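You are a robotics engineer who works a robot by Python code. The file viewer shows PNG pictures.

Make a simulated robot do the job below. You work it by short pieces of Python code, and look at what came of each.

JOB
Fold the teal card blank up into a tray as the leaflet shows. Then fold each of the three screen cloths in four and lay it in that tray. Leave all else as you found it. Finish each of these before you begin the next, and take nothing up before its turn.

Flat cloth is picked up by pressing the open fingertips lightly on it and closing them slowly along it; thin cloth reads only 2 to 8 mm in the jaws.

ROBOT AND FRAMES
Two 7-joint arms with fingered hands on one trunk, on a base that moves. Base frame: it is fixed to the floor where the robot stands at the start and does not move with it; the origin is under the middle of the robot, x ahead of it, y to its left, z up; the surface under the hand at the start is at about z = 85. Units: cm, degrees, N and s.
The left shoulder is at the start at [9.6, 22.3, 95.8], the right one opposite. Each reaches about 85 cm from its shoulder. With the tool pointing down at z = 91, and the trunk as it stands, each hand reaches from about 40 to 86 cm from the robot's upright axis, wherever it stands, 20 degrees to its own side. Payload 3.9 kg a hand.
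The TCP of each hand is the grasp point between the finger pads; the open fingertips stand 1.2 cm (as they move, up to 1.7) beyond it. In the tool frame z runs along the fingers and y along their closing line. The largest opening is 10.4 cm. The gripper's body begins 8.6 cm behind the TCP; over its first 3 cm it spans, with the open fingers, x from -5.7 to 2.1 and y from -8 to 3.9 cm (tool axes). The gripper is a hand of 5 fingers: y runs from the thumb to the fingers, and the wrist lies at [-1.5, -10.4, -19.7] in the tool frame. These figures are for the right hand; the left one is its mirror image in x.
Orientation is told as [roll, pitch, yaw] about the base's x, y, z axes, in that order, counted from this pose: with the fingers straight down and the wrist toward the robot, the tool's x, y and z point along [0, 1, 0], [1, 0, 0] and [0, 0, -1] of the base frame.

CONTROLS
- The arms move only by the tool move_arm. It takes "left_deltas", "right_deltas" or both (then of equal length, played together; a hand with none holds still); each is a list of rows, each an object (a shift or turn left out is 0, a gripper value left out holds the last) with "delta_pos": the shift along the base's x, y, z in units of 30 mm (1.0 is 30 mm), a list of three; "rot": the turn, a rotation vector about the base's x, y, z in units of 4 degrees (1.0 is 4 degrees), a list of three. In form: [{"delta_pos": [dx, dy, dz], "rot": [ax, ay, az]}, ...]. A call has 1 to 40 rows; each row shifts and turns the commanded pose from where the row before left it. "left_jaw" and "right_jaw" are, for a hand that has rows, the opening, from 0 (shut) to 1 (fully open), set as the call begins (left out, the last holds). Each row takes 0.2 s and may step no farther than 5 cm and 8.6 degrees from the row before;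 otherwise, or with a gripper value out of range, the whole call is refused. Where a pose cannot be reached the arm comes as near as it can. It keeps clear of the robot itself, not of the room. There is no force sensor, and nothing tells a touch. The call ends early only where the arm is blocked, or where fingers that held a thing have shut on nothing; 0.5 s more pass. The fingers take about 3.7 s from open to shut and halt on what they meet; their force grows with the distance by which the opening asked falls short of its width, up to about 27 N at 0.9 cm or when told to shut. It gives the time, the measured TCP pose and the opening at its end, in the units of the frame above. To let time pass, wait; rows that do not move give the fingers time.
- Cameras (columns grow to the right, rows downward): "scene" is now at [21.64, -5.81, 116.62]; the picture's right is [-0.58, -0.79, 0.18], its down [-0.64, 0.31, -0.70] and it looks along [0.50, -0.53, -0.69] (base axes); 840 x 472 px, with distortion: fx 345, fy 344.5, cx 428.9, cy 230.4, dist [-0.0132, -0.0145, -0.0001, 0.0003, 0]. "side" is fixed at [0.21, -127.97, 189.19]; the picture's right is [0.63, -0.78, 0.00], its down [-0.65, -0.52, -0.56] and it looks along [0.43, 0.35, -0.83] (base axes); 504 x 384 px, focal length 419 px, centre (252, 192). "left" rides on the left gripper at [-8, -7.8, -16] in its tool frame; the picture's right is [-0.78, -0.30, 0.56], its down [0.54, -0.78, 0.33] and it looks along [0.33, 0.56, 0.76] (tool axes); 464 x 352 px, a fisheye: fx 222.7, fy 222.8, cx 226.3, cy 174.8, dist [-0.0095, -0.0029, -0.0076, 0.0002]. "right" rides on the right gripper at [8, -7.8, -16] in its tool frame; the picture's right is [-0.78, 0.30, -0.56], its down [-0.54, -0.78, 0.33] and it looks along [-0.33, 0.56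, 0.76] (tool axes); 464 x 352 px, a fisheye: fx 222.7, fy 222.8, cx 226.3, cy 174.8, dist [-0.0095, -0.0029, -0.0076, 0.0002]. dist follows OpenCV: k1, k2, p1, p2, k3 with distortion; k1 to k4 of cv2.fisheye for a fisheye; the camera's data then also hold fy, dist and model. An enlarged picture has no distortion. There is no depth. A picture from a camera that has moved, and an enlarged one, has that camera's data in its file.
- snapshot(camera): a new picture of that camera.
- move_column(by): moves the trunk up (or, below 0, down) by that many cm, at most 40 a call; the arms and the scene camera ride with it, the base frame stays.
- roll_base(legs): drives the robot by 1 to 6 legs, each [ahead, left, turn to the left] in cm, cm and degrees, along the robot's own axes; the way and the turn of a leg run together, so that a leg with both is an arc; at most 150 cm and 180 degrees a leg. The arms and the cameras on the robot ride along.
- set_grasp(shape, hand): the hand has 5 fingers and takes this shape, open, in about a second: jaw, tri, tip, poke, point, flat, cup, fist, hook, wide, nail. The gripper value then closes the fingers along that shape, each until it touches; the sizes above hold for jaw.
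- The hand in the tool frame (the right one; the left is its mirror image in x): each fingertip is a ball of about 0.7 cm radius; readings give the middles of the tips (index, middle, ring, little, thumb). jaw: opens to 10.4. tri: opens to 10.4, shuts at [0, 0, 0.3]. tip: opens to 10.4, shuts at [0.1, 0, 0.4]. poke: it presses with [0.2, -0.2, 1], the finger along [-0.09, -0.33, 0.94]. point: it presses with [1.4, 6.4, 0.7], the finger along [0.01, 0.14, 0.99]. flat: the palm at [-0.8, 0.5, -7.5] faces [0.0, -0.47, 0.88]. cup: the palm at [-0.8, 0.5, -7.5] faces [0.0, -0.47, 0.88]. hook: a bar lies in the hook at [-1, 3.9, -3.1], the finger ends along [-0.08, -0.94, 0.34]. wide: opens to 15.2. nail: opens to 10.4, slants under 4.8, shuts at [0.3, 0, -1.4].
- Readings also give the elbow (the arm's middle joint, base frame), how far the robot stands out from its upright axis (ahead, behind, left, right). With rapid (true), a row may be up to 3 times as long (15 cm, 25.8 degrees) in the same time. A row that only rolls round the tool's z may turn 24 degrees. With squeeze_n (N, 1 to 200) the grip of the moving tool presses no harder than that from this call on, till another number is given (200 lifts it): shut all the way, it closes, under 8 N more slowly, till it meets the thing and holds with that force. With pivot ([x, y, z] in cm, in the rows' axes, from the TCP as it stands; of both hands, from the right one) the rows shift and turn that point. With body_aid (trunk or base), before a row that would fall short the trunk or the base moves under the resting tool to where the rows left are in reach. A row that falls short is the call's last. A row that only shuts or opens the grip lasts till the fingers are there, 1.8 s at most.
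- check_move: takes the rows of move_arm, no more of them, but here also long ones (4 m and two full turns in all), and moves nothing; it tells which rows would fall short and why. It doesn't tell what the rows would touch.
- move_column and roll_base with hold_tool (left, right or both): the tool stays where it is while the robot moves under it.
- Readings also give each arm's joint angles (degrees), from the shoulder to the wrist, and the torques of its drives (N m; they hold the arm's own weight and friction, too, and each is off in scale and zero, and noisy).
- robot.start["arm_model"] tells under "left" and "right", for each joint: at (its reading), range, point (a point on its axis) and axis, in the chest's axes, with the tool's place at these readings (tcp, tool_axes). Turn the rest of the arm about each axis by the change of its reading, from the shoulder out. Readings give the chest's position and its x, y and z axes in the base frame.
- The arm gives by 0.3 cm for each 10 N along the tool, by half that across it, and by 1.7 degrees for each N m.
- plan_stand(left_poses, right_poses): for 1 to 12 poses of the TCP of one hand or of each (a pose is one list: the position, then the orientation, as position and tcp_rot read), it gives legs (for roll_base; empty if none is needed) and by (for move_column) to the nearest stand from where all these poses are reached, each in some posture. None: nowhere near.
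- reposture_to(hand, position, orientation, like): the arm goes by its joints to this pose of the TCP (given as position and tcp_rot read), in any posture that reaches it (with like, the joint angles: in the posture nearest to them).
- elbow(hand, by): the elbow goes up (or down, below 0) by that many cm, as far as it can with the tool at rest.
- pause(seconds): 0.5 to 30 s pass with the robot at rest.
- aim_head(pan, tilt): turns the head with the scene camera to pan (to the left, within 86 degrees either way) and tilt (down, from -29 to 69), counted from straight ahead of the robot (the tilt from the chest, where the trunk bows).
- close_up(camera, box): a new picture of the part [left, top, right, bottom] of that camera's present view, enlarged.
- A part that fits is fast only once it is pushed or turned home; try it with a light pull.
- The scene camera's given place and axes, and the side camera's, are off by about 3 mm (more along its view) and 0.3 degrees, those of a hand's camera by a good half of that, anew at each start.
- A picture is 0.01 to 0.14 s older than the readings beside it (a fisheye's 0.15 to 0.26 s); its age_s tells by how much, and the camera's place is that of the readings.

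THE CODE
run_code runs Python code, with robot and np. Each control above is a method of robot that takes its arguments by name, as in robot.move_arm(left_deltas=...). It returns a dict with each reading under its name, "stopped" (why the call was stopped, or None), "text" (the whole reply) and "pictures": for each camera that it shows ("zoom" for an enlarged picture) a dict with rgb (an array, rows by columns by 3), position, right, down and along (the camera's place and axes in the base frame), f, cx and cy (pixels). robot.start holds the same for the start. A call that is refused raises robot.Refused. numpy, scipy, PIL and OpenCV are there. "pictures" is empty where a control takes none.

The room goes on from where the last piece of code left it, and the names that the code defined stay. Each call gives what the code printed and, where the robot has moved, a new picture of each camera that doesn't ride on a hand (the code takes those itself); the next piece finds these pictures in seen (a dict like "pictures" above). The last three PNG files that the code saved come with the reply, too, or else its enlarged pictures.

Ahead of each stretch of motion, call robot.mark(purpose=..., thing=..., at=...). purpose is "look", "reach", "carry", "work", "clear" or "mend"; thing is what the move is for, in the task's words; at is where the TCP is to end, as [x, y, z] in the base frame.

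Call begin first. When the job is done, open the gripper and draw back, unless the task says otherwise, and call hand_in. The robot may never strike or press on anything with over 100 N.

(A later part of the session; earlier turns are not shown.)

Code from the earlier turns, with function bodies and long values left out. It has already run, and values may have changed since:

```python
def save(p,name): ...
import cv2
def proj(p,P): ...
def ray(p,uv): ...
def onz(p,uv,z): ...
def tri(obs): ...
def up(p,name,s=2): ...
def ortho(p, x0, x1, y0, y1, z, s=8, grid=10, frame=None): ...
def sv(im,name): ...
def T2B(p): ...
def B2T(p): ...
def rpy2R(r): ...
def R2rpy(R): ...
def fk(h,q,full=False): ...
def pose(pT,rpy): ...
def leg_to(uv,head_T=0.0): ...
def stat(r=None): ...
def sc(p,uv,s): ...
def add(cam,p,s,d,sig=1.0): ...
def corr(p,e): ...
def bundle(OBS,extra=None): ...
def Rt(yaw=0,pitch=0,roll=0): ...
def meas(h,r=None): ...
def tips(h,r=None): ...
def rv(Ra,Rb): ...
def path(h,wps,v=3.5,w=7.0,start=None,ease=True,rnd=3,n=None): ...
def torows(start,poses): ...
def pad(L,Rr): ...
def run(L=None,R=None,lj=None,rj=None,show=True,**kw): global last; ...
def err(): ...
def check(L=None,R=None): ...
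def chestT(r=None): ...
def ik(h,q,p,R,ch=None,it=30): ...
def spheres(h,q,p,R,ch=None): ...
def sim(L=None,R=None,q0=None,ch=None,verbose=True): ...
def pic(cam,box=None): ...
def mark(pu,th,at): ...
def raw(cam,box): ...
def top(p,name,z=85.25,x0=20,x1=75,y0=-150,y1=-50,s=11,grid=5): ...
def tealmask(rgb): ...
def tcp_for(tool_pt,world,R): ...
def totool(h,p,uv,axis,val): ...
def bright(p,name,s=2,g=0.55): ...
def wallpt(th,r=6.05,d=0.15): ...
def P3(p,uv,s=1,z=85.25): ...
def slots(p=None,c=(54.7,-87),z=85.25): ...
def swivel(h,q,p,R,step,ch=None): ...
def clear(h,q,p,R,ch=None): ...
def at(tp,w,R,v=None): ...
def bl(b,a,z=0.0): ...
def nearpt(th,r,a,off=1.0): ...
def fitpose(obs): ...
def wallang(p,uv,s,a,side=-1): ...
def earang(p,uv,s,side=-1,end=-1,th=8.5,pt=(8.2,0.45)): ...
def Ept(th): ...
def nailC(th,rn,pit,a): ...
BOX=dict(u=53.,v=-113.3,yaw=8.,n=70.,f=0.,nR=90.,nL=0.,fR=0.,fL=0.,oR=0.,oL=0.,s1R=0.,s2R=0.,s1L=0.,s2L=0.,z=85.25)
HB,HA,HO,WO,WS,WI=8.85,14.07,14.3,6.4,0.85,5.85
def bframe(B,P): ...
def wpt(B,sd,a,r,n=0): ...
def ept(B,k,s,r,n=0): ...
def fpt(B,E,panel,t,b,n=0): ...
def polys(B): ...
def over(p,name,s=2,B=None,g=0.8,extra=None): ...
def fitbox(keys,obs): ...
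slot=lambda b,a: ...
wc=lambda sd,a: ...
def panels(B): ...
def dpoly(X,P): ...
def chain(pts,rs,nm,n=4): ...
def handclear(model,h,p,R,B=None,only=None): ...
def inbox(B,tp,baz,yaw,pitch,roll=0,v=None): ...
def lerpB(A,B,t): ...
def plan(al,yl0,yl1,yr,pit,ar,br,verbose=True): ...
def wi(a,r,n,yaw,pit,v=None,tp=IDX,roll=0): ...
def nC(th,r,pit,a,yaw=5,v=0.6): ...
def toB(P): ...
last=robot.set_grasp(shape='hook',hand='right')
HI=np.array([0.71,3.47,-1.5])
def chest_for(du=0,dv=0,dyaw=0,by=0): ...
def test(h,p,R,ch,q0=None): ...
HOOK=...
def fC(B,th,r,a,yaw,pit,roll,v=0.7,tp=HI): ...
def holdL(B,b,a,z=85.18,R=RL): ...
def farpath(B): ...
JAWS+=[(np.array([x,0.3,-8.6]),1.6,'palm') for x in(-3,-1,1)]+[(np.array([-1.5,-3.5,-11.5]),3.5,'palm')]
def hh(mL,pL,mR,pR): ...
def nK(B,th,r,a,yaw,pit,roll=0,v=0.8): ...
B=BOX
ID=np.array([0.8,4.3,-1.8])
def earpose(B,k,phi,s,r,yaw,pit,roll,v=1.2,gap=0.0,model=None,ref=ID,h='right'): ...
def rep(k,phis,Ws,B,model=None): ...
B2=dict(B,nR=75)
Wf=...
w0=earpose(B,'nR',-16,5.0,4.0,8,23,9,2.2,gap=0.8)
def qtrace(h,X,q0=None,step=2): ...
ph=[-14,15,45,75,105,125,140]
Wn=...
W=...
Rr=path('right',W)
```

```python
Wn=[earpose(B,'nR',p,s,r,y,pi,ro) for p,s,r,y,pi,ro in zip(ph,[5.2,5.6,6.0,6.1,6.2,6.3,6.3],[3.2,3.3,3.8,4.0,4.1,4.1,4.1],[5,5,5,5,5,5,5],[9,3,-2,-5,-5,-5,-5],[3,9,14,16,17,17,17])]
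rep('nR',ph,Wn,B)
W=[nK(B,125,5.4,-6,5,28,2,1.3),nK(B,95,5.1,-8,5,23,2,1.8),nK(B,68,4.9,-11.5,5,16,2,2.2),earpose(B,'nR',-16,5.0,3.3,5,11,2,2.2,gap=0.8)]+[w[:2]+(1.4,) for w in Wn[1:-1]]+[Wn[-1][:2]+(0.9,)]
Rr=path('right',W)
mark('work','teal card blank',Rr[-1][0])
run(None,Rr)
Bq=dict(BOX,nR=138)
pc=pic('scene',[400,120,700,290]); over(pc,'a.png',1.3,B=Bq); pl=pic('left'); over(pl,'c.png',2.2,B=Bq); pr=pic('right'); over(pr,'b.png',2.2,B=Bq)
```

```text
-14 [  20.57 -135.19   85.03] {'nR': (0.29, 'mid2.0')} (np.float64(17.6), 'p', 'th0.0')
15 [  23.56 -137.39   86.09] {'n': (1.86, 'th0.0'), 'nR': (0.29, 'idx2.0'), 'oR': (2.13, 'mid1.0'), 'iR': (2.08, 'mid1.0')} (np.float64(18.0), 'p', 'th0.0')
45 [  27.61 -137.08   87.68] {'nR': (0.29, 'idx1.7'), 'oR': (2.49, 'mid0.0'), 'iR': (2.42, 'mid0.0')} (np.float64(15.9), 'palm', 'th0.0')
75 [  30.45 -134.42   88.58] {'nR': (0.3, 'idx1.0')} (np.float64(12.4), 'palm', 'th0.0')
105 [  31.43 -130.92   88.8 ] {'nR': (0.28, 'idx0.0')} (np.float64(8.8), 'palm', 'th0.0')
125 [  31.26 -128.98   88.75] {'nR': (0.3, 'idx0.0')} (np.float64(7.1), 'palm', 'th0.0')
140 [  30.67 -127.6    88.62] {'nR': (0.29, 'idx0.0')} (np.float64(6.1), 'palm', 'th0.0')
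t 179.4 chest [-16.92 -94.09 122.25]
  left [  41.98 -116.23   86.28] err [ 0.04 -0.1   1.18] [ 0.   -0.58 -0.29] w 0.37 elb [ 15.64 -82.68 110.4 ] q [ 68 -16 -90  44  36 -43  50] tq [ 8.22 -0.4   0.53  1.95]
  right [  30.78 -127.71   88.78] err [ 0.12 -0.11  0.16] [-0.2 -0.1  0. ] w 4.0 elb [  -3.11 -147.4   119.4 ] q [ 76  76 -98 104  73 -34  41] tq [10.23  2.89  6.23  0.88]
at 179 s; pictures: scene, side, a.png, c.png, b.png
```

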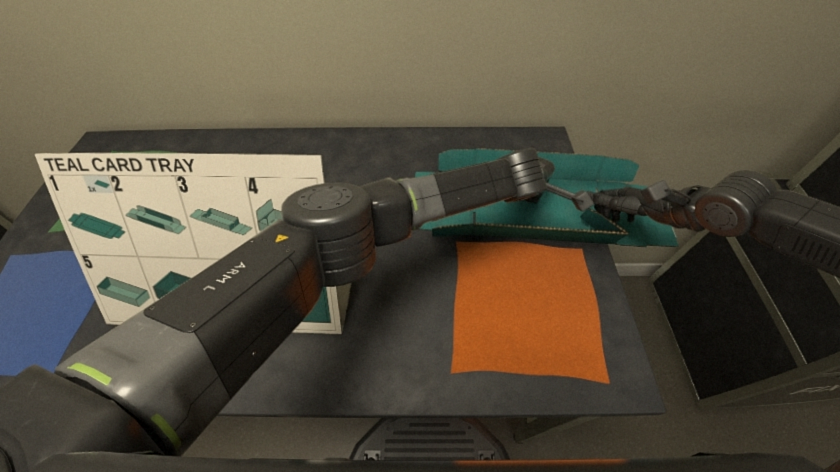

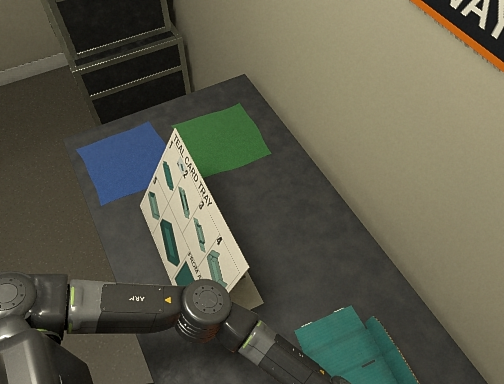

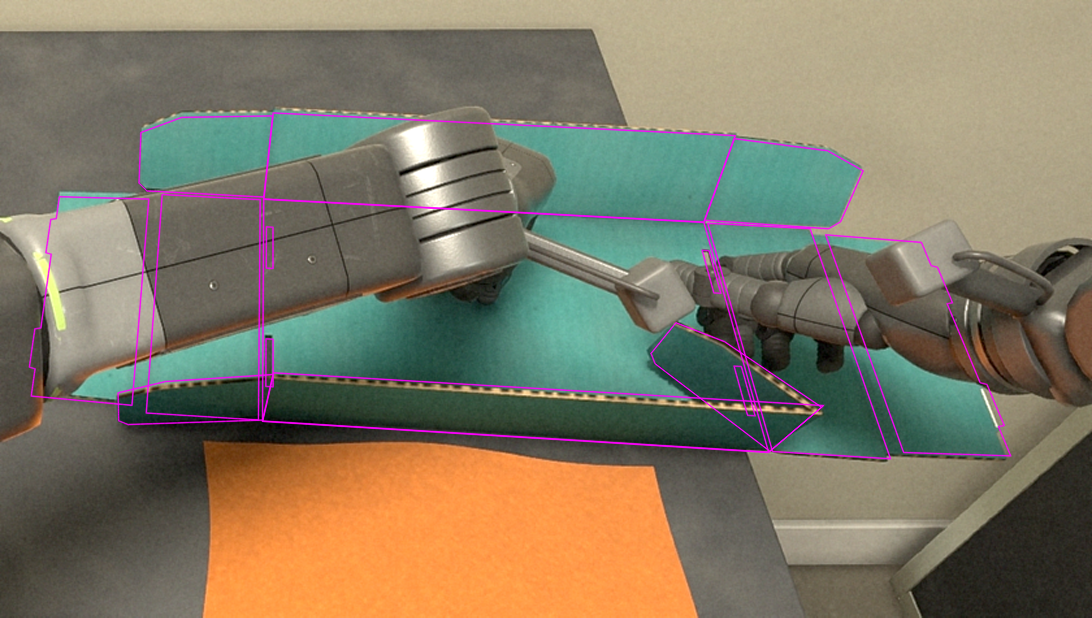

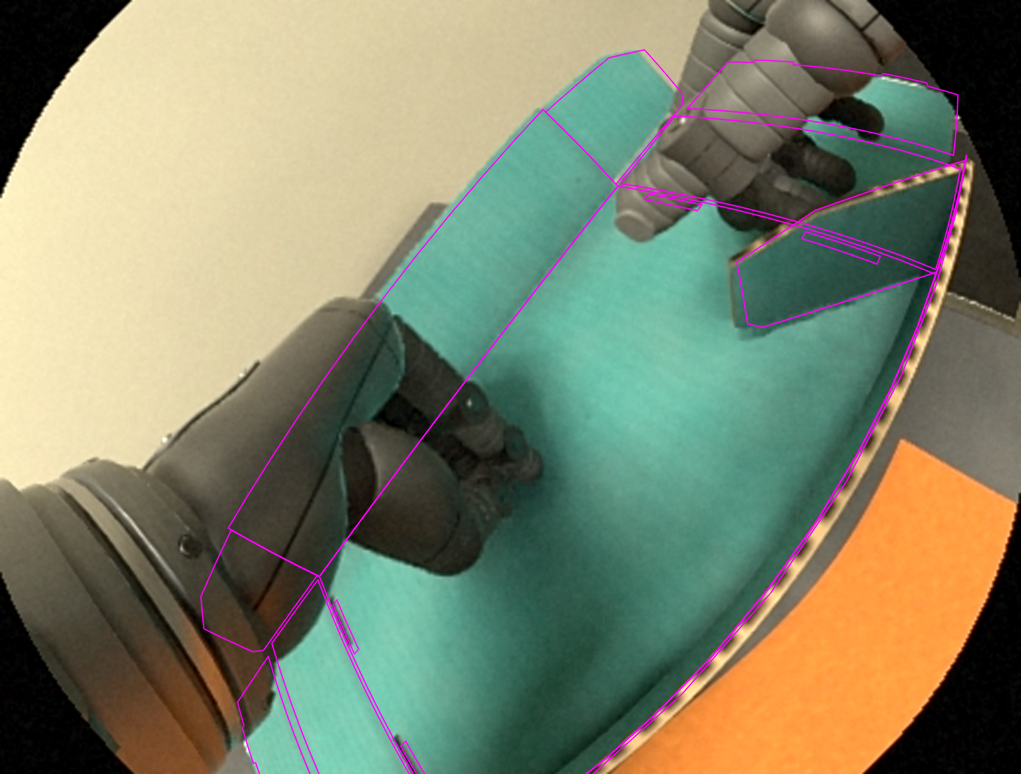

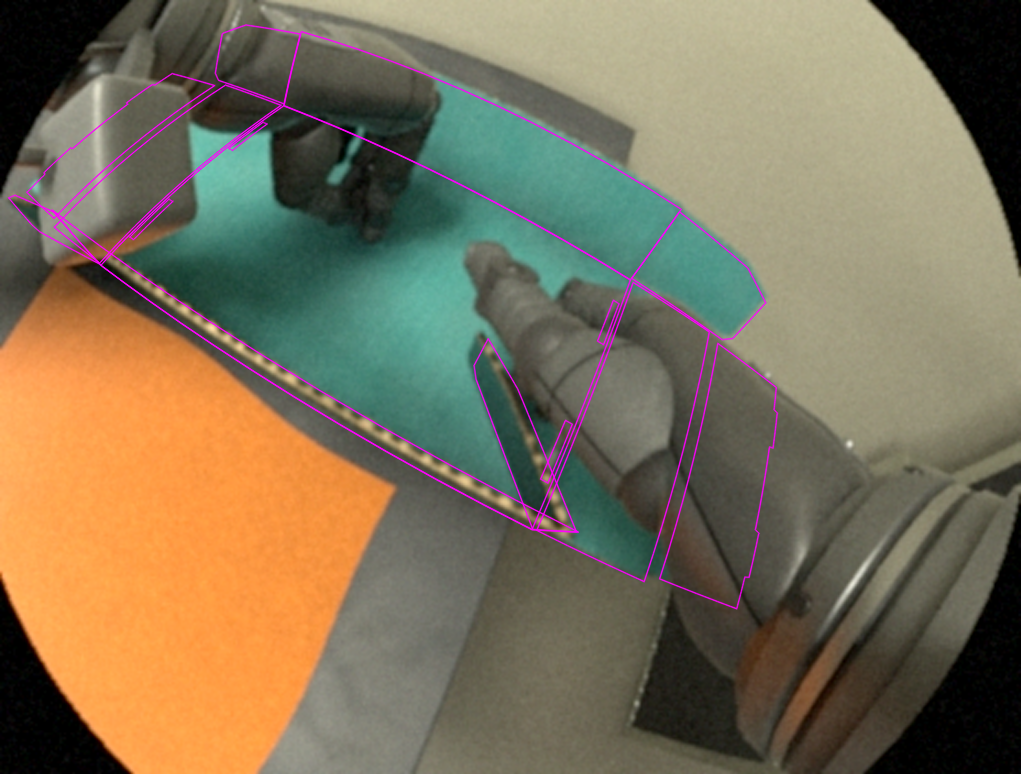

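```python
BOX['nR']=76; B=BOX
ph=[0,25,50,75,105,125,142]
Wf=[earpose(B,'fR',p,s,r,y,pi,ro) for p,s,r,y,pi,ro in zip(ph,[4.8,5.2,5.6,5.8,6,6,6],[4.0,4.0,3.9,3.9,3.9,3.9,3.9],[12,14,16,18,20,22,22],[4,3,2,2,3,4,4],[16,18,19,19,19,19,19])]
rep('fR',ph,Wf,B)
W=[earpose(B,'nR',110,6.5,4.3,5,-5,17,2.0),earpose(B,'nR',78,7.4,5.0,7,-3,17,2.2),inbox(B,HI,[3,-19.0,7.0],9,0,16,2.8),inbox(B,HI,[9,-19.3,8.7],11,3,16,2.8),inbox(B,HI,[12.2,-19.2,8.0],12,4,16,2),
   earpose(B,'fR',-2,4.8,4.3,12,4,16,1.6,gap=0.7)]+[w[:2]+(1.4,) for w in Wf[1:-1]]+[Wf[-1][:2]+(0.9,)]
Rr=path('right',W); q=qtrace('right',Rr,step=3); sim(None,Rr); check(None,Rr)
for i,(p,R) in enumerate(Rr[:18]): print(i,handclear(HOOK,'right',p,R,B))
```

```text
0 [  46.19 -137.97   86.42] {'f': (1.19, 'th0.0'), 'fR': (0.28, 'idx0.0')} (np.float64(15.0), 'p', 'th0.0')
25 [  43.76 -138.38   87.16] {'fR': (0.28, 'idx0.0'), 'oR': (2.18, 'mid0.0'), 'iR': (2.1, 'ring0.0')} (np.float64(14.8), 'p', 'th0.0')
50 [  41.27 -137.49   87.86] {'fR': (0.3, 'idx0.0')} (np.float64(13.7), 'p', 'th0.0')
75 [  39.76 -135.62   88.35] {'fR': (0.28, 'idx1.0')} (np.float64(11.9), 'p', 'th0.0')
105 [  39.19 -133.01   88.52] {'fR': (0.29, 'idx1.0')} (np.float64(9.5), 'p', 'th0.0')
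125 [  39.7  -131.21   88.37] {'fR': (0.3, 'idx1.0')} (np.float64(7.6), 'p', 'th0.0')
142 [  40.38 -129.82   88.21] {'f': (1.73, 'ring2.0'), 'fR': (0.29, 'mid1.7')} (np.float64(6.3), 'p', 'th0.0')
0 [ 76  76 -98 103  76 -33  38] 0.0 [  -3 -147  119]
3 [ 76  77 -97  94  92 -32  17] 0.0 [  -4 -148  120]
6 [ 75  70 -93  77 108 -35  -4] 0.0 [   0 -146  119]
9 [ 74  57 -87  54 119 -41 -22] 0.0 [   6 -143  117]
12 [ 70  50 -83  42 124 -42 -32] 0.0 [   8 -140  115]
15 [ 67  53 -82  46 126 -42 -33] 0.0 [   7 -141  114]
18 [ 66  60 -83  58 125 -42 -31] 0.0 [   4 -144  115]
21 [ 67  64 -85  68 123 -39 -27] 0.0 [   2 -145  116]
24 [ 67  62 -85  71 121 -36 -25] 0.0 [   3 -144  116]
26 [ 67  61 -86  71 120 -36 -24] 0.0 [   3 -144  116]
27 rows {'right -ikerr': (-0.0, 26, ''), 'right elbowbend': (41.6, 13, ''), 'right limit': (37.9, 16, 5), 'right leaflet': (42.6, 0, 'cam'), 'right wall': (18.6, 11, 'palm'), 'right table': (10.2, 0, 'palm'), 'arms': (5.6, 0, ('cam', 'cam'))}
   right end q [ 67  61 -86  71 120 -36 -24] elbow [   3.14 -143.95  115.53]
every row is in reach
right fingertips at the last pose, as now bent (base frame): [[21.9, -157.7, 90.4], [22.2, -159.4, 89.2], [21.4, -161.1, 89.1], [20.2, -163.1, 89.9], [23.5, -154.7, 94.3]]
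0 {'nR': (0.12, 'lit1.3')}
1 {'nR': (-0.68, 'ring0.3')}
2 {'nR': (-0.45, 'mid0.0')}
3 {'nR': (-0.61, 'idx0.0')}
4 {'nR': (0.54, 'idx0.0')}
5 {'nR': (2.41, 'idx0.0')}
6 {}
7 {}
8 {'fR': (1.84, 'mid0.7')}
9 {'fR': (1.72, 'mid0.0')}
10 {'fR': (1.99, 'mid0.0')}
11 {'fR': (1.57, 'idx0.0')}
12 {'fR': (1.04, 'idx0.0')}
13 {'f': (2.21, 'th0.0'), 'fR': (0.94, 'idx0.0')}
14 {'f': (1.57, 'th0.0'), 'fR': (0.36, 'idx0.0')}
15 {'f': (1.69, 'th0.0'), 'fR': (-0.5, 'idx0.0'), 'oR': (2.37, 'mid0.0'), 'iR': (2.48, 'ring0.0')}
16 {'f': (2.41, 'th0.0'), 'fR': (-0.81, 'idx1.3'), 'oR': (2.2, 'mid0.0'), 'iR': (2.13, 'ring0.0')}
17 {'fR': (-0.73, 'mid1.3'), 'oR': (2.47, 'mid0.0'), 'iR': (2.3, 'ring0.0')}
at 179 s; pictures: scene, side
```

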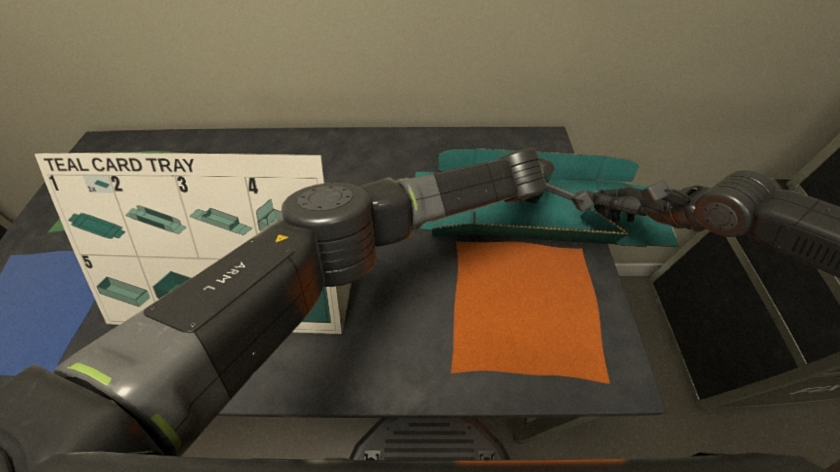

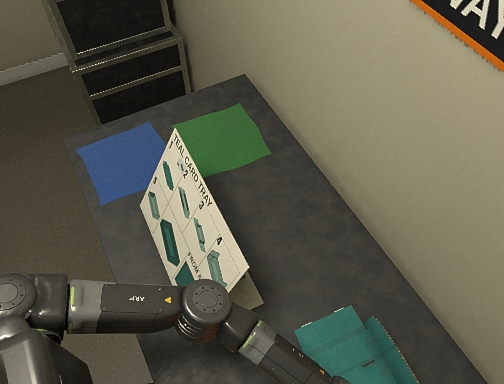

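```python
mark('work','teal card blank',Rr[-1][0])
run(None,Rr)
Bq=dict(BOX,fR=141)
pc=pic('scene',[400,120,700,290]); over(pc,'a.png',1.3,B=Bq); pl=pic('left'); over(pl,'c.png',2.2,B=Bq); pr=pic('right'); over(pr,'b.png',2.2,B=Bq)
```

```text
t 185.4 chest [-16.9  -94.1  122.18]
  left [  41.93 -116.26   86.29] err [-0.02 -0.13  1.19] [-0.17 -0.48 -0.32] w 0.36 elb [ 15.69 -82.55 110.4 ] q [ 68 -16 -90  44  36 -43  50] tq [ 8.39 -0.49  0.52  1.59]
  right [  40.51 -129.89   88.32] err [ 0.13 -0.08  0.11] [ 0.25 -0.13 -0.3 ] w 4.0 elb [   3.18 -144.06  115.7 ] q [ 68  62 -86  72 120 -35 -23] tq [13.7   3.87  6.25  0.97]
at 185 s; pictures: scene, side, a.png, c.png, b.png
```

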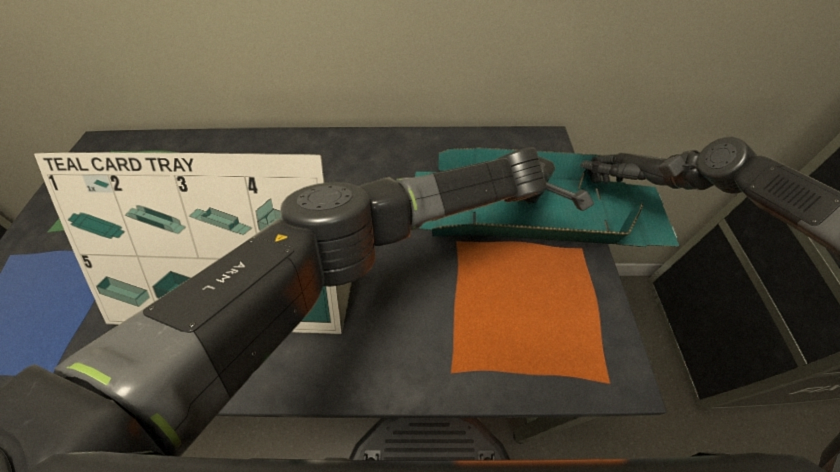

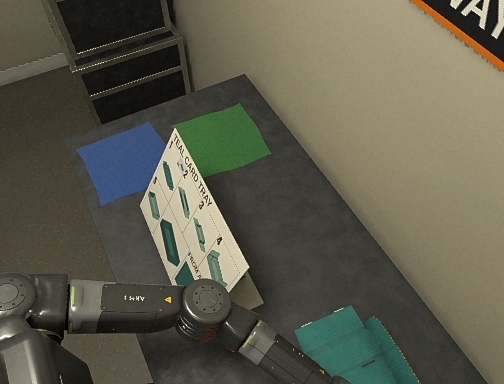

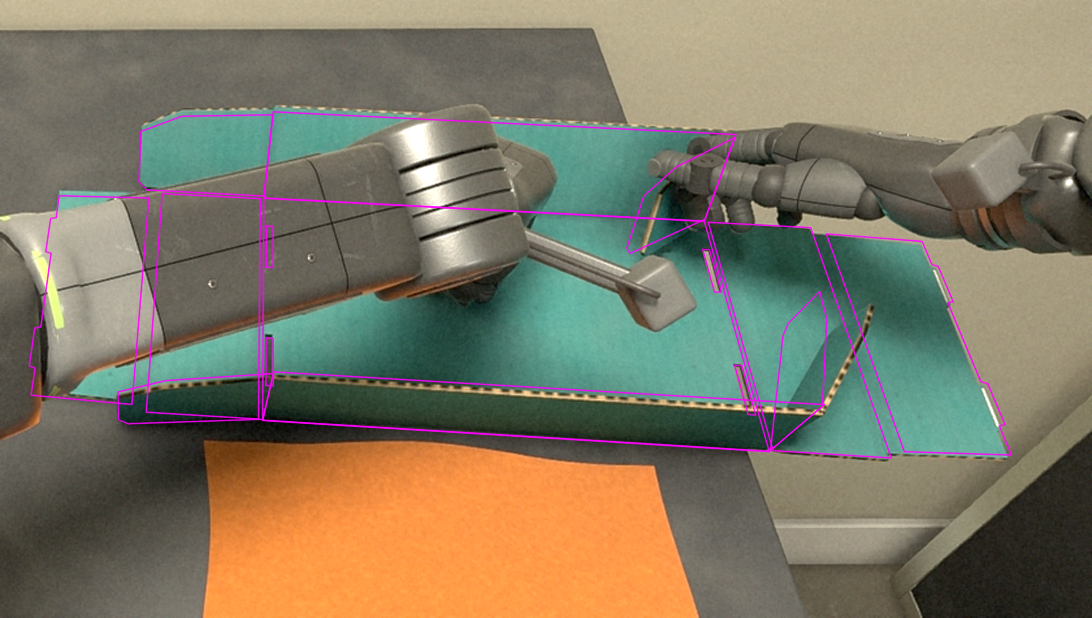

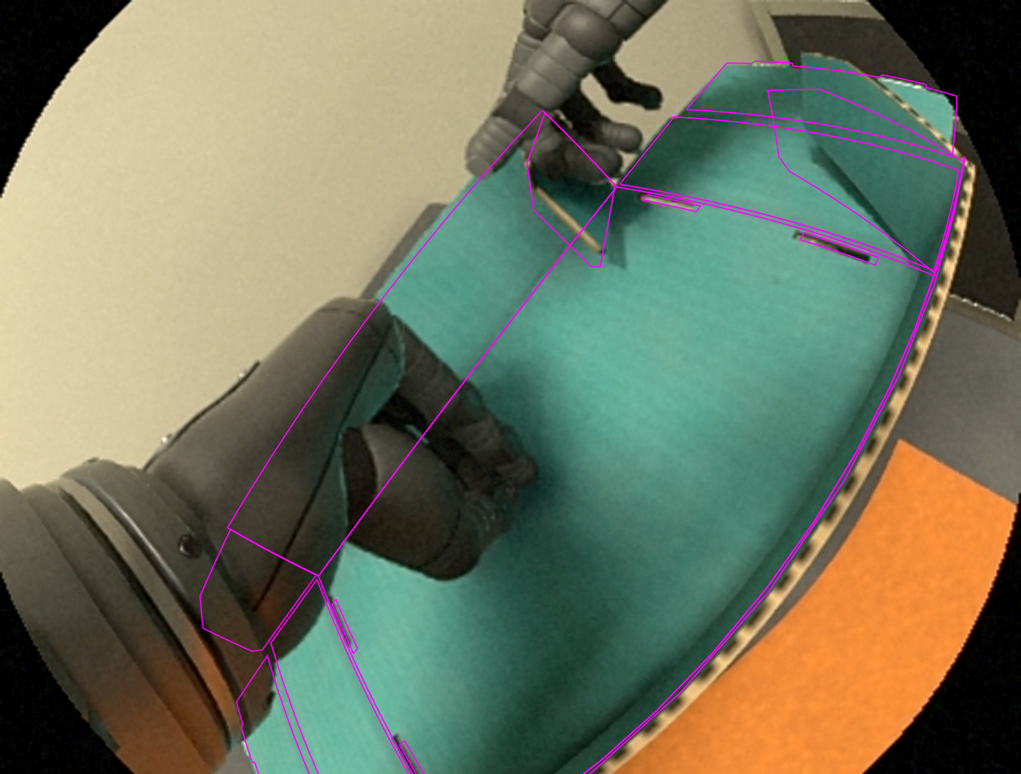

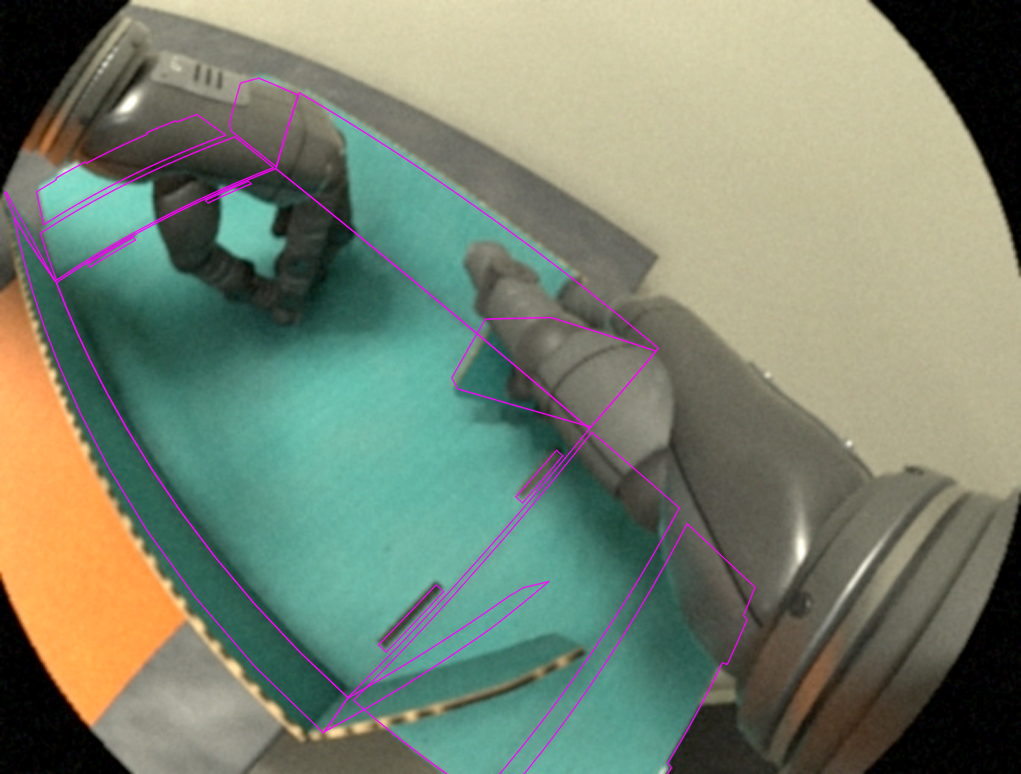

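```python
fitbox(['nR','n'],[(lambda B:ept(B,'nR',8.18,4.28,-0.15),pc,(871,307),1.3),(lambda B:ept(B,'nR',8.18,4.28,-0.15),pr,(583,653),2.2),(lambda B:ept(B,'nR',8.18,4.28,-0.15),pl,(803,54),2.2),(wc('n',-1),pc,(822,414),1.3),(wc('n',-1),pr,(303,740),2.2)])
def jawm(w):
    x=w/10.4; y=w/2+0.7; bump=0.55*4*x*(1-x); M=[]
    for nm,tx,tz,dy,mc,l1,l2 in (('idx',0.6,0.35,0,[0.4,2.1,-6.5],4.6,4.25),('mid',-1.1,0.4,0,[-1.2,2.3,-6.3],4.7,4.3),('ring',-2.75,0.0,0.1,[-2.9,2.1,-6.5],4.5,4.1),('lit',-4.25,-1.2-0.7*x,0.3-0.5*x,[-4.5,1.4,-7.2],3.9,3.5)):
        t=np.array([tx,y+dy,tz+bump]); mc=np.array(mc); d=np.linalg.norm((t-mc)[1:]); a0=np.arctan2(t[1]-mc[1],t[2]-mc[2]); a1=np.arccos(np.clip((l1**2+d*d-l2**2)/(2*l1*d),-1,1))
        k=np.array([(tx+mc[0])/2,mc[1]+l1*np.sin(a0+a1),mc[2]+l1*np.cos(a0+a1)]); ch=(t-k)/np.linalg.norm(t-k); dip=k+(t-k)*0.6+0.45*np.array([0,ch[2],-ch[1]])
        for s in (0,0.33,0.67): M.append((t+(dip-t)*s,0.68+0.15*s,nm+'T'))
        for s in (0,0.33,0.67): M.append((dip+(k-dip)*s,0.85+0.1*s,nm+'D'))
        for s in (0,0.25,0.5,0.75,1): M.append((k+(mc-k)*s,0.98,nm+'P'))
    t=np.array([0,-y-0.1,0.25+bump]); ip=np.array([0.2,-3.2-2.3*x,-1.7-0.9*x+bump]); mp=np.array([0.6,-4.2-0.8*x,-5.3]); cm=np.array([1.0,-3.8,-9.8])
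    for a,b,r0,r1 in((t,ip,0.75,1.0),(ip,mp,1.0,1.3),(mp,cm,1.3,2.0)):
        for s in (0,0.25,0.5,0.75): M.append((a+(b-a)*s,r0+(r1-r0)*s,'th'))
    for xx in(-3.8,-1.5,0.6):
        for s in (0.15,0.4,0.65,0.9): M.append((np.array([xx*(1-0.4*s)-0.6*s,2.0-8*s,-7-8.2*s]),1.5+0.9*s,'palm'))
    M+=[(np.array([-1.5,-7,-15.3]),4,'flange'),(np.array([-1.5,-10.4,-19.7]),5.5,'wrist'),(np.array([8.5,-8.5,-17]),2.8,'cam')]
    return M
def drawm(p,name,s,M,pose,h):
    a=np.asarray(p['rgb']).astype(float)/255; a=(np.clip(a*1.6,0,1)**0.6*255).astype(np.uint8); im=cv2.resize(a,None,fx=s,fy=s,interpolation=cv2.INTER_CUBIC); m=np.array([1 if h=='right' else -1,1,1])
    for c,r,n in M:
        X=T2B(pose[1]@(c*m)+pose[0]); 
        if (X-p['position'])@p['along']<1: continue
        uv=((proj(p,X)+0.5)*s-0.5)[0]; rr=r/np.linalg.norm(X-p['position'])*p['f']*s
        cv2.circle(im,tuple(int(x) for x in uv),int(rr),(255,255,0) if n!='th' else (255,80,80),1)
    sv(im,name)
pz=pic('right',[90,40,220,170]); drawm(pz,'a.png',2,jawm(0.2),meas('left'),'left'); drawm(pl,'b.png',2.2,jawm(0.2)[:-3],meas('left'),'left')
```

```text
{'nR': 60.7, 'n': 75.6} res [0.12 0.11 0.37 0.18 0.22]
at 185 s; pictures: a.png, b.png
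```

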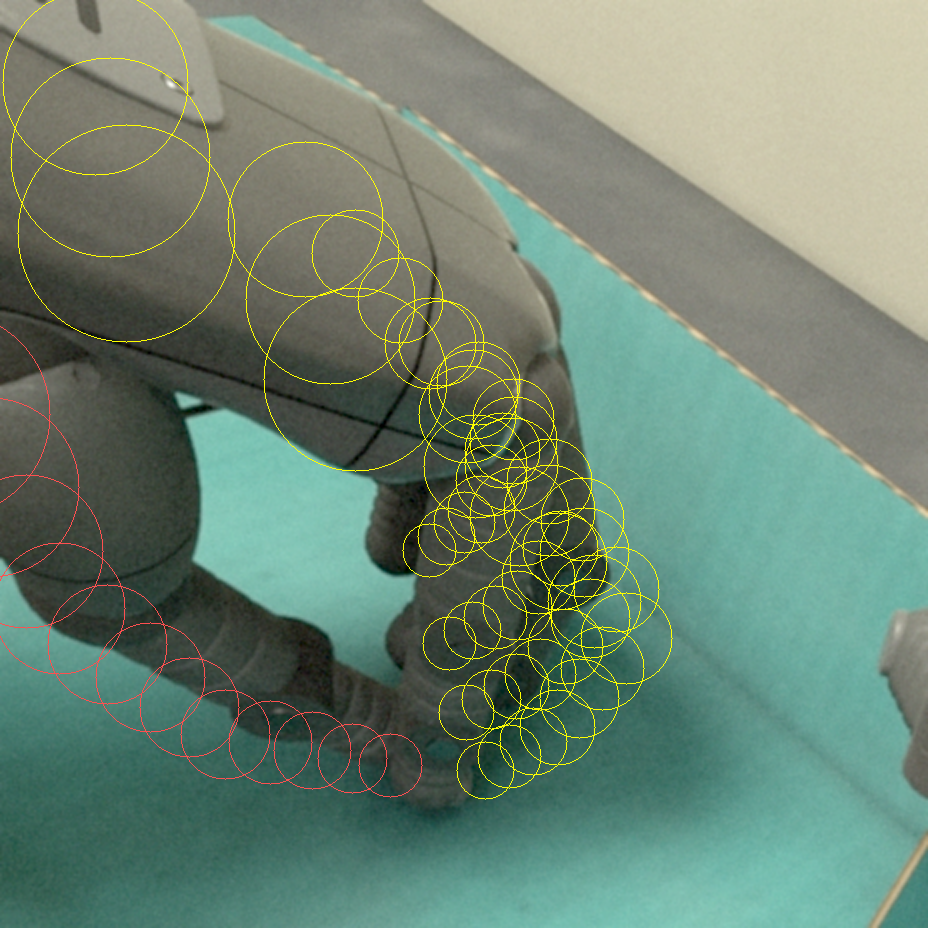

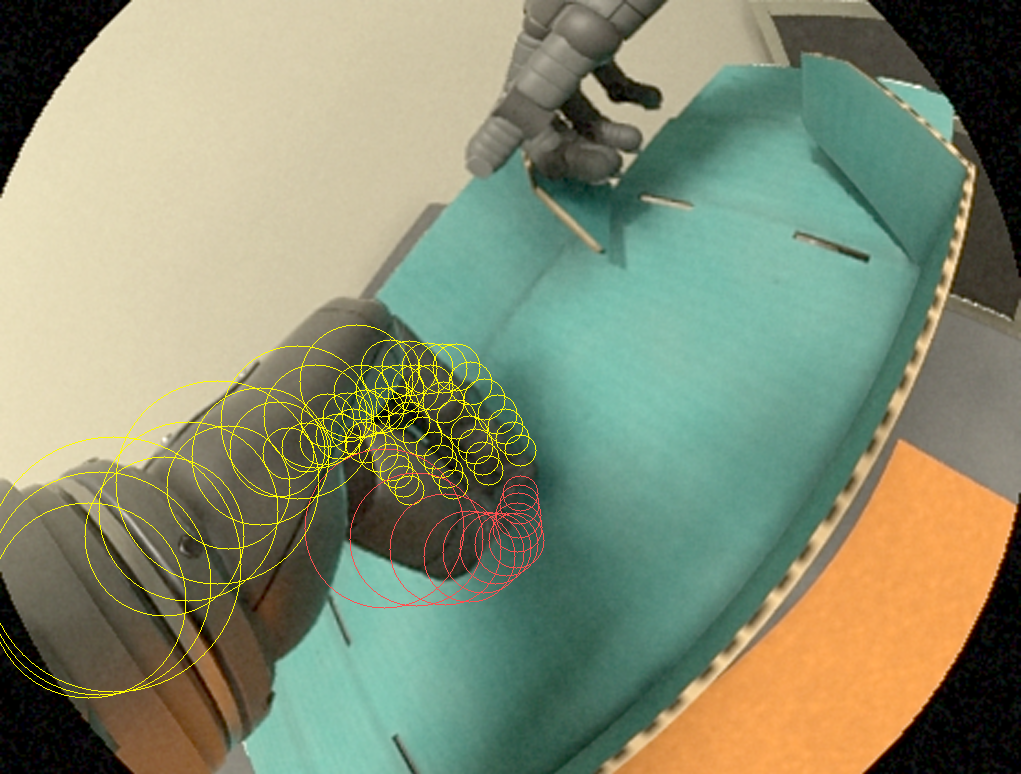

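```python
def jawm(w):
    x=w/10.4; y=w/2+0.7; bump=0.55*4*x*(1-x); M=[]
    for nm,tx,tz,dy,mc,l1,l2 in (('idx',0.6,0.35,0,[0.4,2.0,-7.9],4.7,4.45),('mid',-1.1,0.4,0,[-1.2,2.2,-7.8],4.8,4.55),('ring',-2.75,0.0,0.1,[-2.9,2.0,-7.9],4.6,4.35),('lit',-4.25,-1.2-0.7*x,0.3-0.5*x,[-4.5,1.3,-8.4],4.2,3.9)):
        t=np.array([tx,y+dy,tz+bump]); mc=np.array(mc); d=np.linalg.norm((t-mc)[1:]); a0=np.arctan2(t[1]-mc[1],t[2]-mc[2]); a1=np.arccos(np.clip((l1**2+d*d-l2**2)/(2*l1*d),-1,0.96))
        k=np.array([(tx+mc[0])/2,mc[1]+l1*np.sin(a0+a1),mc[2]+l1*np.cos(a0+a1)]); ch=(t-k)/np.linalg.norm(t-k); dip=k+(t-k)*0.58+0.3*np.array([0,ch[2],-ch[1]])
        for s in (0,0.33,0.67): M.append((t+(dip-t)*s,0.68+0.15*s,nm+'T'))
        for s in (0,0.33,0.67): M.append((dip+(k-dip)*s,0.85+0.1*s,nm+'D'))
        for s in (0,0.25,0.5,0.75,1): M.append((k+(mc-k)*s,0.98+0.3*s*s,nm+'P'))
    t=np.array([0,-y-0.1,0.25+bump]); ip=np.array([0.3,-2.6-2.9*x,-1.7-0.9*x+bump]); mp=np.array([0.6,-4.4-0.6*x,-5.0]); cm=np.array([1.0,-4.0,-9.5])
    for a,b,r0,r1 in((t,ip,0.75,0.95),(ip,mp,0.95,1.4),(mp,cm,1.5,2.0)):
        for s in (0,0.25,0.5,0.75): M.append((a+(b-a)*s,r0+(r1-r0)*s,'th'))
    for xx in(-3.8,-1.5,0.4):
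        for s in (0.1,0.35,0.6,0.85): M.append((np.array([xx*(1-0.4*s)-0.6*s,2.0-8*s,-8.4-7*s]),1.7+0.9*s,'palm'))
    M+=[(np.array([-1.5,-7,-15.3]),4,'flange'),(np.array([-1.5,-10.4,-19.7]),5.5,'wrist'),(np.array([8.5,-8.5,-17]),2.8,'cam')]
    return M
drawm(pz,'a.png',2,jawm(0.2),meas('left'),'left')
def xb(B,x,b,z): return bframe(B,[b,-HO+x,z])[0]
def flappose(B,al,ps,t,b,yaw,pit,roll,w,v=1.3,gap=0.0):
    M=jawm(w); Bq=dict(B,oR=al,s1R=ps*0.56 if ps<140 else ps*0.52,s2R=ps*0.44 if ps<140 else ps*0.48); Rm=Rt(B['yaw']+yaw,pit,roll); P=dict(panels(Bq))['iR']
    C=np.array([c for c,rr,n in M])@Rm.T; rad=np.array([rr for c,rr,n in M]); fi=np.array([n[:3] in('idx','mid','rin') and (n[-1] in 'TD' or c[2]>-4.5) for c,rr,n in M])
    o=fpt(Bq,'R',2,t,b); nn=fpt(Bq,'R',2,t,b,1)-o
    h=C@nn+rad; wt=np.exp((h-h[fi].max())*3)*fi; ref=(C*wt[:,None]).sum(0)/wt.sum()
    for d in np.arange(7,0,-0.02):
        p=o-nn*d-ref
        if (dpoly(C+p,P)-rad).min()<0.3+gap: break
    return (p,Rm,v),Bq
spec=[(0,0,2.6,-4.5,15,58,0),(15,10,2.8,-4.5,20,56,0),(40,22,3.0,-4.5,30,50,0),(65,28,3.2,-4,42,42,-3),(88,32,3.6,-3.5,55,34,-6),(90,60,3.9,-3,70,29,-10),(90,90,4.1,-2.5,82,25,-12),(89,120,4.1,-2.5,88,15,-12),(88,140,4.1,-2.5,90,4,-12)]
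WA=[]
for s in spec:
    w,Bq=flappose(B,*s,5.0); WA.append(w); M=jawm(5.0); th=toB(w[1]@M[44][0]+w[0])[0]; mi=toB(w[1]@M[11][0]+w[0])[0]
    print(s[:2],w[0],'thumb x,z',round(th[1]+HO,1),round(th[2],1),'mid',round(mi[1]+HO,1),round(mi[2],1),handclear(M,'right',w[0],w[1],dict(Bq,nR=max(60,min(90,s[0]+15)),fR=max(60,min(90,s[0]+15)))))
W=[inbox(B,[0,0,0],[-3,-23,9],12,12,10),inbox(B,[0,0,0],[-15,-26,2],12,40,3),(WA[0][0]+[-6,0,-1],WA[0][1])]+WA
Rr=path('right',W,v=3); q=qtrace('right',Rr,step=3); sim(None,Rr)
```

```text
(0, 0) [  34.42 -139.73   77.95] thumb x,z -8.6 -10.5 mid -8.8 -5.1 {'oR': (1.73, 'idxP'), 'iR': (0.29, 'midP')}
(15, 10) [  34.4  -141.53   81.72] thumb x,z -10.6 -6.7 mid -10.3 -1.4 {'iR': (0.3, 'idxP')}
(40, 22) [  33.36 -140.2    88.03] thumb x,z -9.7 -0.3 mid -8.5 4.6 {'oR': (1.51, 'idxT'), 'iR': (0.28, 'idxP')}
(65, 28) [  33.13 -137.36   92.98] thumb x,z -7.4 4.9 mid -5.0 9.2 {'iR': (0.3, 'idxT')}
(88, 32) [  34.13 -133.35   94.89] thumb x,z -4.0 7.1 mid -0.2 10.7 {'iR': (0.28, 'idxT')}
(90, 60) [  35.25 -131.24   94.47] thumb x,z -2.2 6.9 mid 2.7 10.1 {'nR': (1.74, 'th'), 'oR': (1.56, 'th'), 'iR': (0.29, 'idxT')}
(90, 90) [  36.2  -129.92   92.72] thumb x,z -1.1 5.4 mid 4.5 8.2 {'nR': (0.59, 'th'), 'oR': (0.36, 'th'), 'iR': (0.29, 'idxT')}
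(89, 120) [  36.54 -127.88   94.65] thumb x,z 0.6 7.8 mid 6.8 9.6 {'nR': (0.72, 'th'), 'oR': (0.82, 'th'), 'iR': (0.3, 'th')}
(88, 140) [  36.72 -126.81   93.51] thumb x,z 1.5 7.3 mid 7.9 7.8 {'nR': (0.79, 'th'), 'oR': (1.14, 'th'), 'iR': (0.29, 'th')}
0 [ 68  63 -86  73 119 -35 -23] 0.0 [   2 -145  116]
3 [ 70  76 -88  84 112 -27 -16] 0.0 [  -4 -147  119]
6 [ 59  90 -88  97 158  -5 -67] 0.0 [ -11 -149  121]
9 [ 140  129 -145  100  152  -16  -97] 11.1 [ -24 -143  106]
12 [ 163  145 -145   82  138  -40 -112] 15.3 [ -19 -136   97]
15 [ 168  145 -145   70  141  -46 -121] 18.3 [ -17 -136   96]
18 [ 168  145 -145   67  137  -46 -118] 18.2 [ -17 -136   96]
21 [ 168  145 -145   67  130  -49 -108] 14.8 [ -17 -136   96]
24 [ 168  145 -145   72  122  -52  -97] 11.8 [ -17 -136   96]
27 [ 168  145 -145   77  114  -56  -86] 10.1 [ -17 -136   96]
30 [ 168  140 -145   83  110  -59  -77] 9.9 [ -17 -138   98]
33 [ 168  126 -145   88  119  -54  -76] 14.5 [ -15 -143  104]
36 [  58   74  -76   77  162  -49 -106] 0.1 [  -3 -147  117]
39 [  66   65  -80   69  148  -61 -104] 0.0 [   1 -145  116]
42 [ 76  62 -87  75 129 -60 -91] 0.0 [   4 -144  118]
43 [ 77  62 -88  76 127 -60 -90] 0.0 [   4 -144  118]
44 rows {'right -ikerr': (-27.6, 34, ''), 'right elbowbend': (66.0, 20, ''), 'right limit': (2.0, 7, 3), 'right leaflet': (45.6, 43, 'palm'), 'right wall': (25.1, 0, 'palm'), 'right table': (14.9, 39, 'palm'), 'arms': (6.2, 43, ('cam', 'palm'))}
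   right end q [ 77  62 -88  76 127 -60 -90] elbow [   3.99 -143.99  118.21]
at 185 s; pictures: a.png
```

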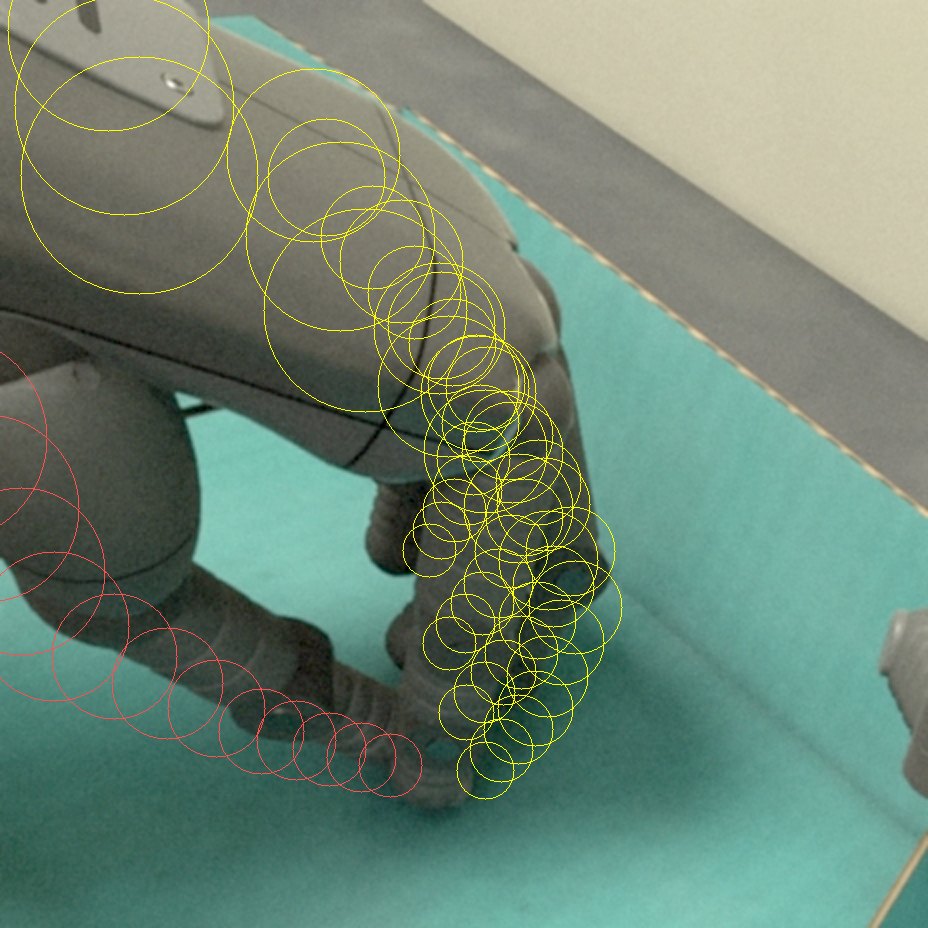

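```python
def fstate(B,al,ps):
    k=0.56 if ps<140 else 0.52; e=max(60,min(90,60+(al-20)*0.45))
    return dict(B,oR=al,s1R=ps*k,s2R=ps*(1-k),nR=e,fR=e)
def flappose(B,al,ps,t,b,yaw,pit,roll,w,ri,v=1.3,gap=0.0):
    M=jawm(w); Bq=fstate(B,al,ps); Rm=Rt(B['yaw']+yaw,pit,roll); P=dict(panels(Bq))['iR']
    keep=np.array([n!='th' or ps<70 for c,rr,n in M])
    C=np.array([c for c,rr,n in M])@Rm.T; rad=np.array([rr for c,rr,n in M])
    o=fpt(Bq,'R',2,t,b); nn=fpt(Bq,'R',2,t,b,1)-o; ref=C[ri]
    for d in np.arange(9,0,-0.02):
        p=o-nn*d-ref
        if (dpoly(C+p,P)-rad)[keep].min()<0.3+gap: break
    return (p,Rm,v),Bq
def flaprep(spec,B):
    WA=[]
    for s in spec:
        w,Bq=flappose(B,*s); WA.append(w); M=jawm(s[7]); g=lambda i:np.round(toB(w[1]@M[i][0]+w[0])[0]+[0,HO,0],1)
        print(s[:2],w[0],'thumb',g(44),'idx',g(0),'iPIP',g(6),handclear(M,'right',w[0],w[1],Bq))
    return WA
spec=[(0,0,1.5,-6.2,12,17,0,10.4,6),(15,10,1.8,-6.2,16,17,0,10.4,6),(40,22,2.6,-6.0,28,18,0,10.4,6),(65,28,3.2,-5,42,20,-3,10.4,3),(88,32,3.4,-4.5,56,24,-6,8,0),(90,60,3.8,-4,70,26,-8,6,0),(90,90,4.1,-3.5,82,24,-9,5,0),(89,120,4.1,-3.5,88,13,-9,5,0),(88,140,4.1,-3.5,90,2,-9,5,0)]
WA=flaprep(spec,BOX)
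W=[inbox(B,[0,0,0],[-3,-23,9],14,6,10),inbox(B,[0,0,0],[-17,-25,4],12,12,3),(WA[0][0]+[-4,0,-0.5],WA[0][1])]+WA
Rr=path('right',W,v=3); q=qtrace('right',Rr,step=3); sim(None,Rr); check(None,Rr)
```

```text
(0, 0) [  28.83 -140.93   76.26] thumb [-15.2 -11.2 -11. ] idx [-4.1 -8.2 -7.6] iPIP [-6.2 -8.8 -3.3] {'oR': (2.25, 'idxP'), 'iR': (0.3, 'ringP')}
(15, 10) [  28.84 -142.05   80.08] thumb [-15.  -12.7  -7.2] idx [-4.2 -8.9 -3.8] iPIP [-6.2 -9.6  0.5] {'iR': (0.3, 'idxP')}
(40, 22) [  29.6  -140.84   85.99] thumb [-13.8 -12.5  -1.4] idx [-4.1 -6.6  2.2] iPIP [-6.  -7.8  6.5] {'oR': (1.23, 'idxD'), 'iR': (0.28, 'idxP')}
(65, 28) [  30.37 -139.01   91.6 ] thumb [-12.4 -11.7   4.1] idx [-4.4 -3.7  8. ] iPIP [-6.3 -5.2 12.2] {'oR': (1.76, 'idxT'), 'iR': (0.28, 'idxT')}
(88, 32) [  32.32 -134.43   94.71] thumb [-8.9 -6.7  6.9] idx [-4.5  0.9 10.6] iPIP [-5.9 -0.6 14.9] {'iR': (0.28, 'idxT')}
(90, 60) [  34.35 -131.73   94.33] thumb [-5.8 -3.3  6.7] idx [-4.   3.3  9.8] iPIP [-5.1  2.  14.1] {'iR': (0.28, 'idxT')}
(90, 90) [  35.81 -130.04   92.75] thumb [-3.8 -1.3  5.4] idx [-3.5  4.8  7.9] iPIP [-4.3  3.7 12.3] {'nR': (0.76, 'th'), 'oR': (0.53, 'th'), 'iR': (0.28, 'idxT')}
(89, 120) [  36.15 -130.1    91.08] thumb [-3.1 -1.7  4.3] idx [-3.5  4.7  5.6] iPIP [-4.1  4.4 10.1] {'nR': (1.16, 'th'), 'oR': (0.85, 'th'), 'iR': (0.28, 'idxT')}
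(88, 140) [  36.22 -130.67   90.39] thumb [-2.9 -2.5  4.2] idx [-3.5  4.   4.3] iPIP [-4.1  4.6  8.8] {'nR': (1.95, 'th'), 'oR': (1.57, 'th'), 'iR': (0.28, 'idxT')}
0 [ 68  63 -86  73 119 -35 -23] 0.0 [   2 -144  116]
3 [ 73  74 -89  82 111 -34 -16] 0.0 [  -3 -147  119]
6 [ 71  88 -92  96 102 -25  -9] 0.0 [ -10 -149  121]
9 [ 65  98 -99 108  80  -8   7] 0.0 [ -16 -149  123]
12 [ 122  100 -145  104   -6   -4   82] 14.7 [ -16 -149  118]
15 [  82   73 -145   89  -73  -29  169] 0.3 [  -2 -147  119]
18 [  77   74 -134   86  -79  -21  170] 0.1 [  -3 -147  118]
21 [  95   77 -145   89  -98  -17  170] 2.5 [  -4 -148  121]
24 [ 121   85 -145   97 -124   -6  170] 14.8 [  -8 -149  123]
27 [ 109   84 -145   89    4   21   73] 0.0 [  -8 -149  122]
30 [ 114   84 -145   89   -7   28   79] 0.0 [  -8 -149  123]
33 [ 112   80 -142   88   -3   34   73] 0.0 [  -6 -148  123]
36 [ 104   71 -137   79    4   47   62] 0.0 [  -1 -147  124]
39 [  98   59 -136   65    3   59   57] 0.0 [   5 -143  123]
42 [ 104   52 -144   67   -9   55   63] 0.0 [   8 -141  126]
43 [ 105   51 -145   67  -11   53   64] 0.0 [   8 -141  126]
44 rows {'right -ikerr': (-31.1, 14, ''), 'right elbowbend': (64.1, 40, ''), 'right limit': (2.0, 11, 3), 'right leaflet': (48.4, 0, 'cam'), 'right wall': (25.0, 0, 'palm'), 'right table': (12.3, 43, 'palm'), 'arms': (8.8, 0, ('cam', 'cam'))}
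   right end q [ 105   51 -145   67  -11   53   64] elbow [   8.23 -140.93  126.04]
every row is in reach
right fingertips at the last pose, as now bent (base frame): [[15.1, -153.4, 92.1], [17.1, -154.0, 91.9], [18.2, -155.3, 92.6], [19.1, -156.9, 94.3], [11.8, -150.0, 94.1]]
at 185 s; pictures: scene, side
```

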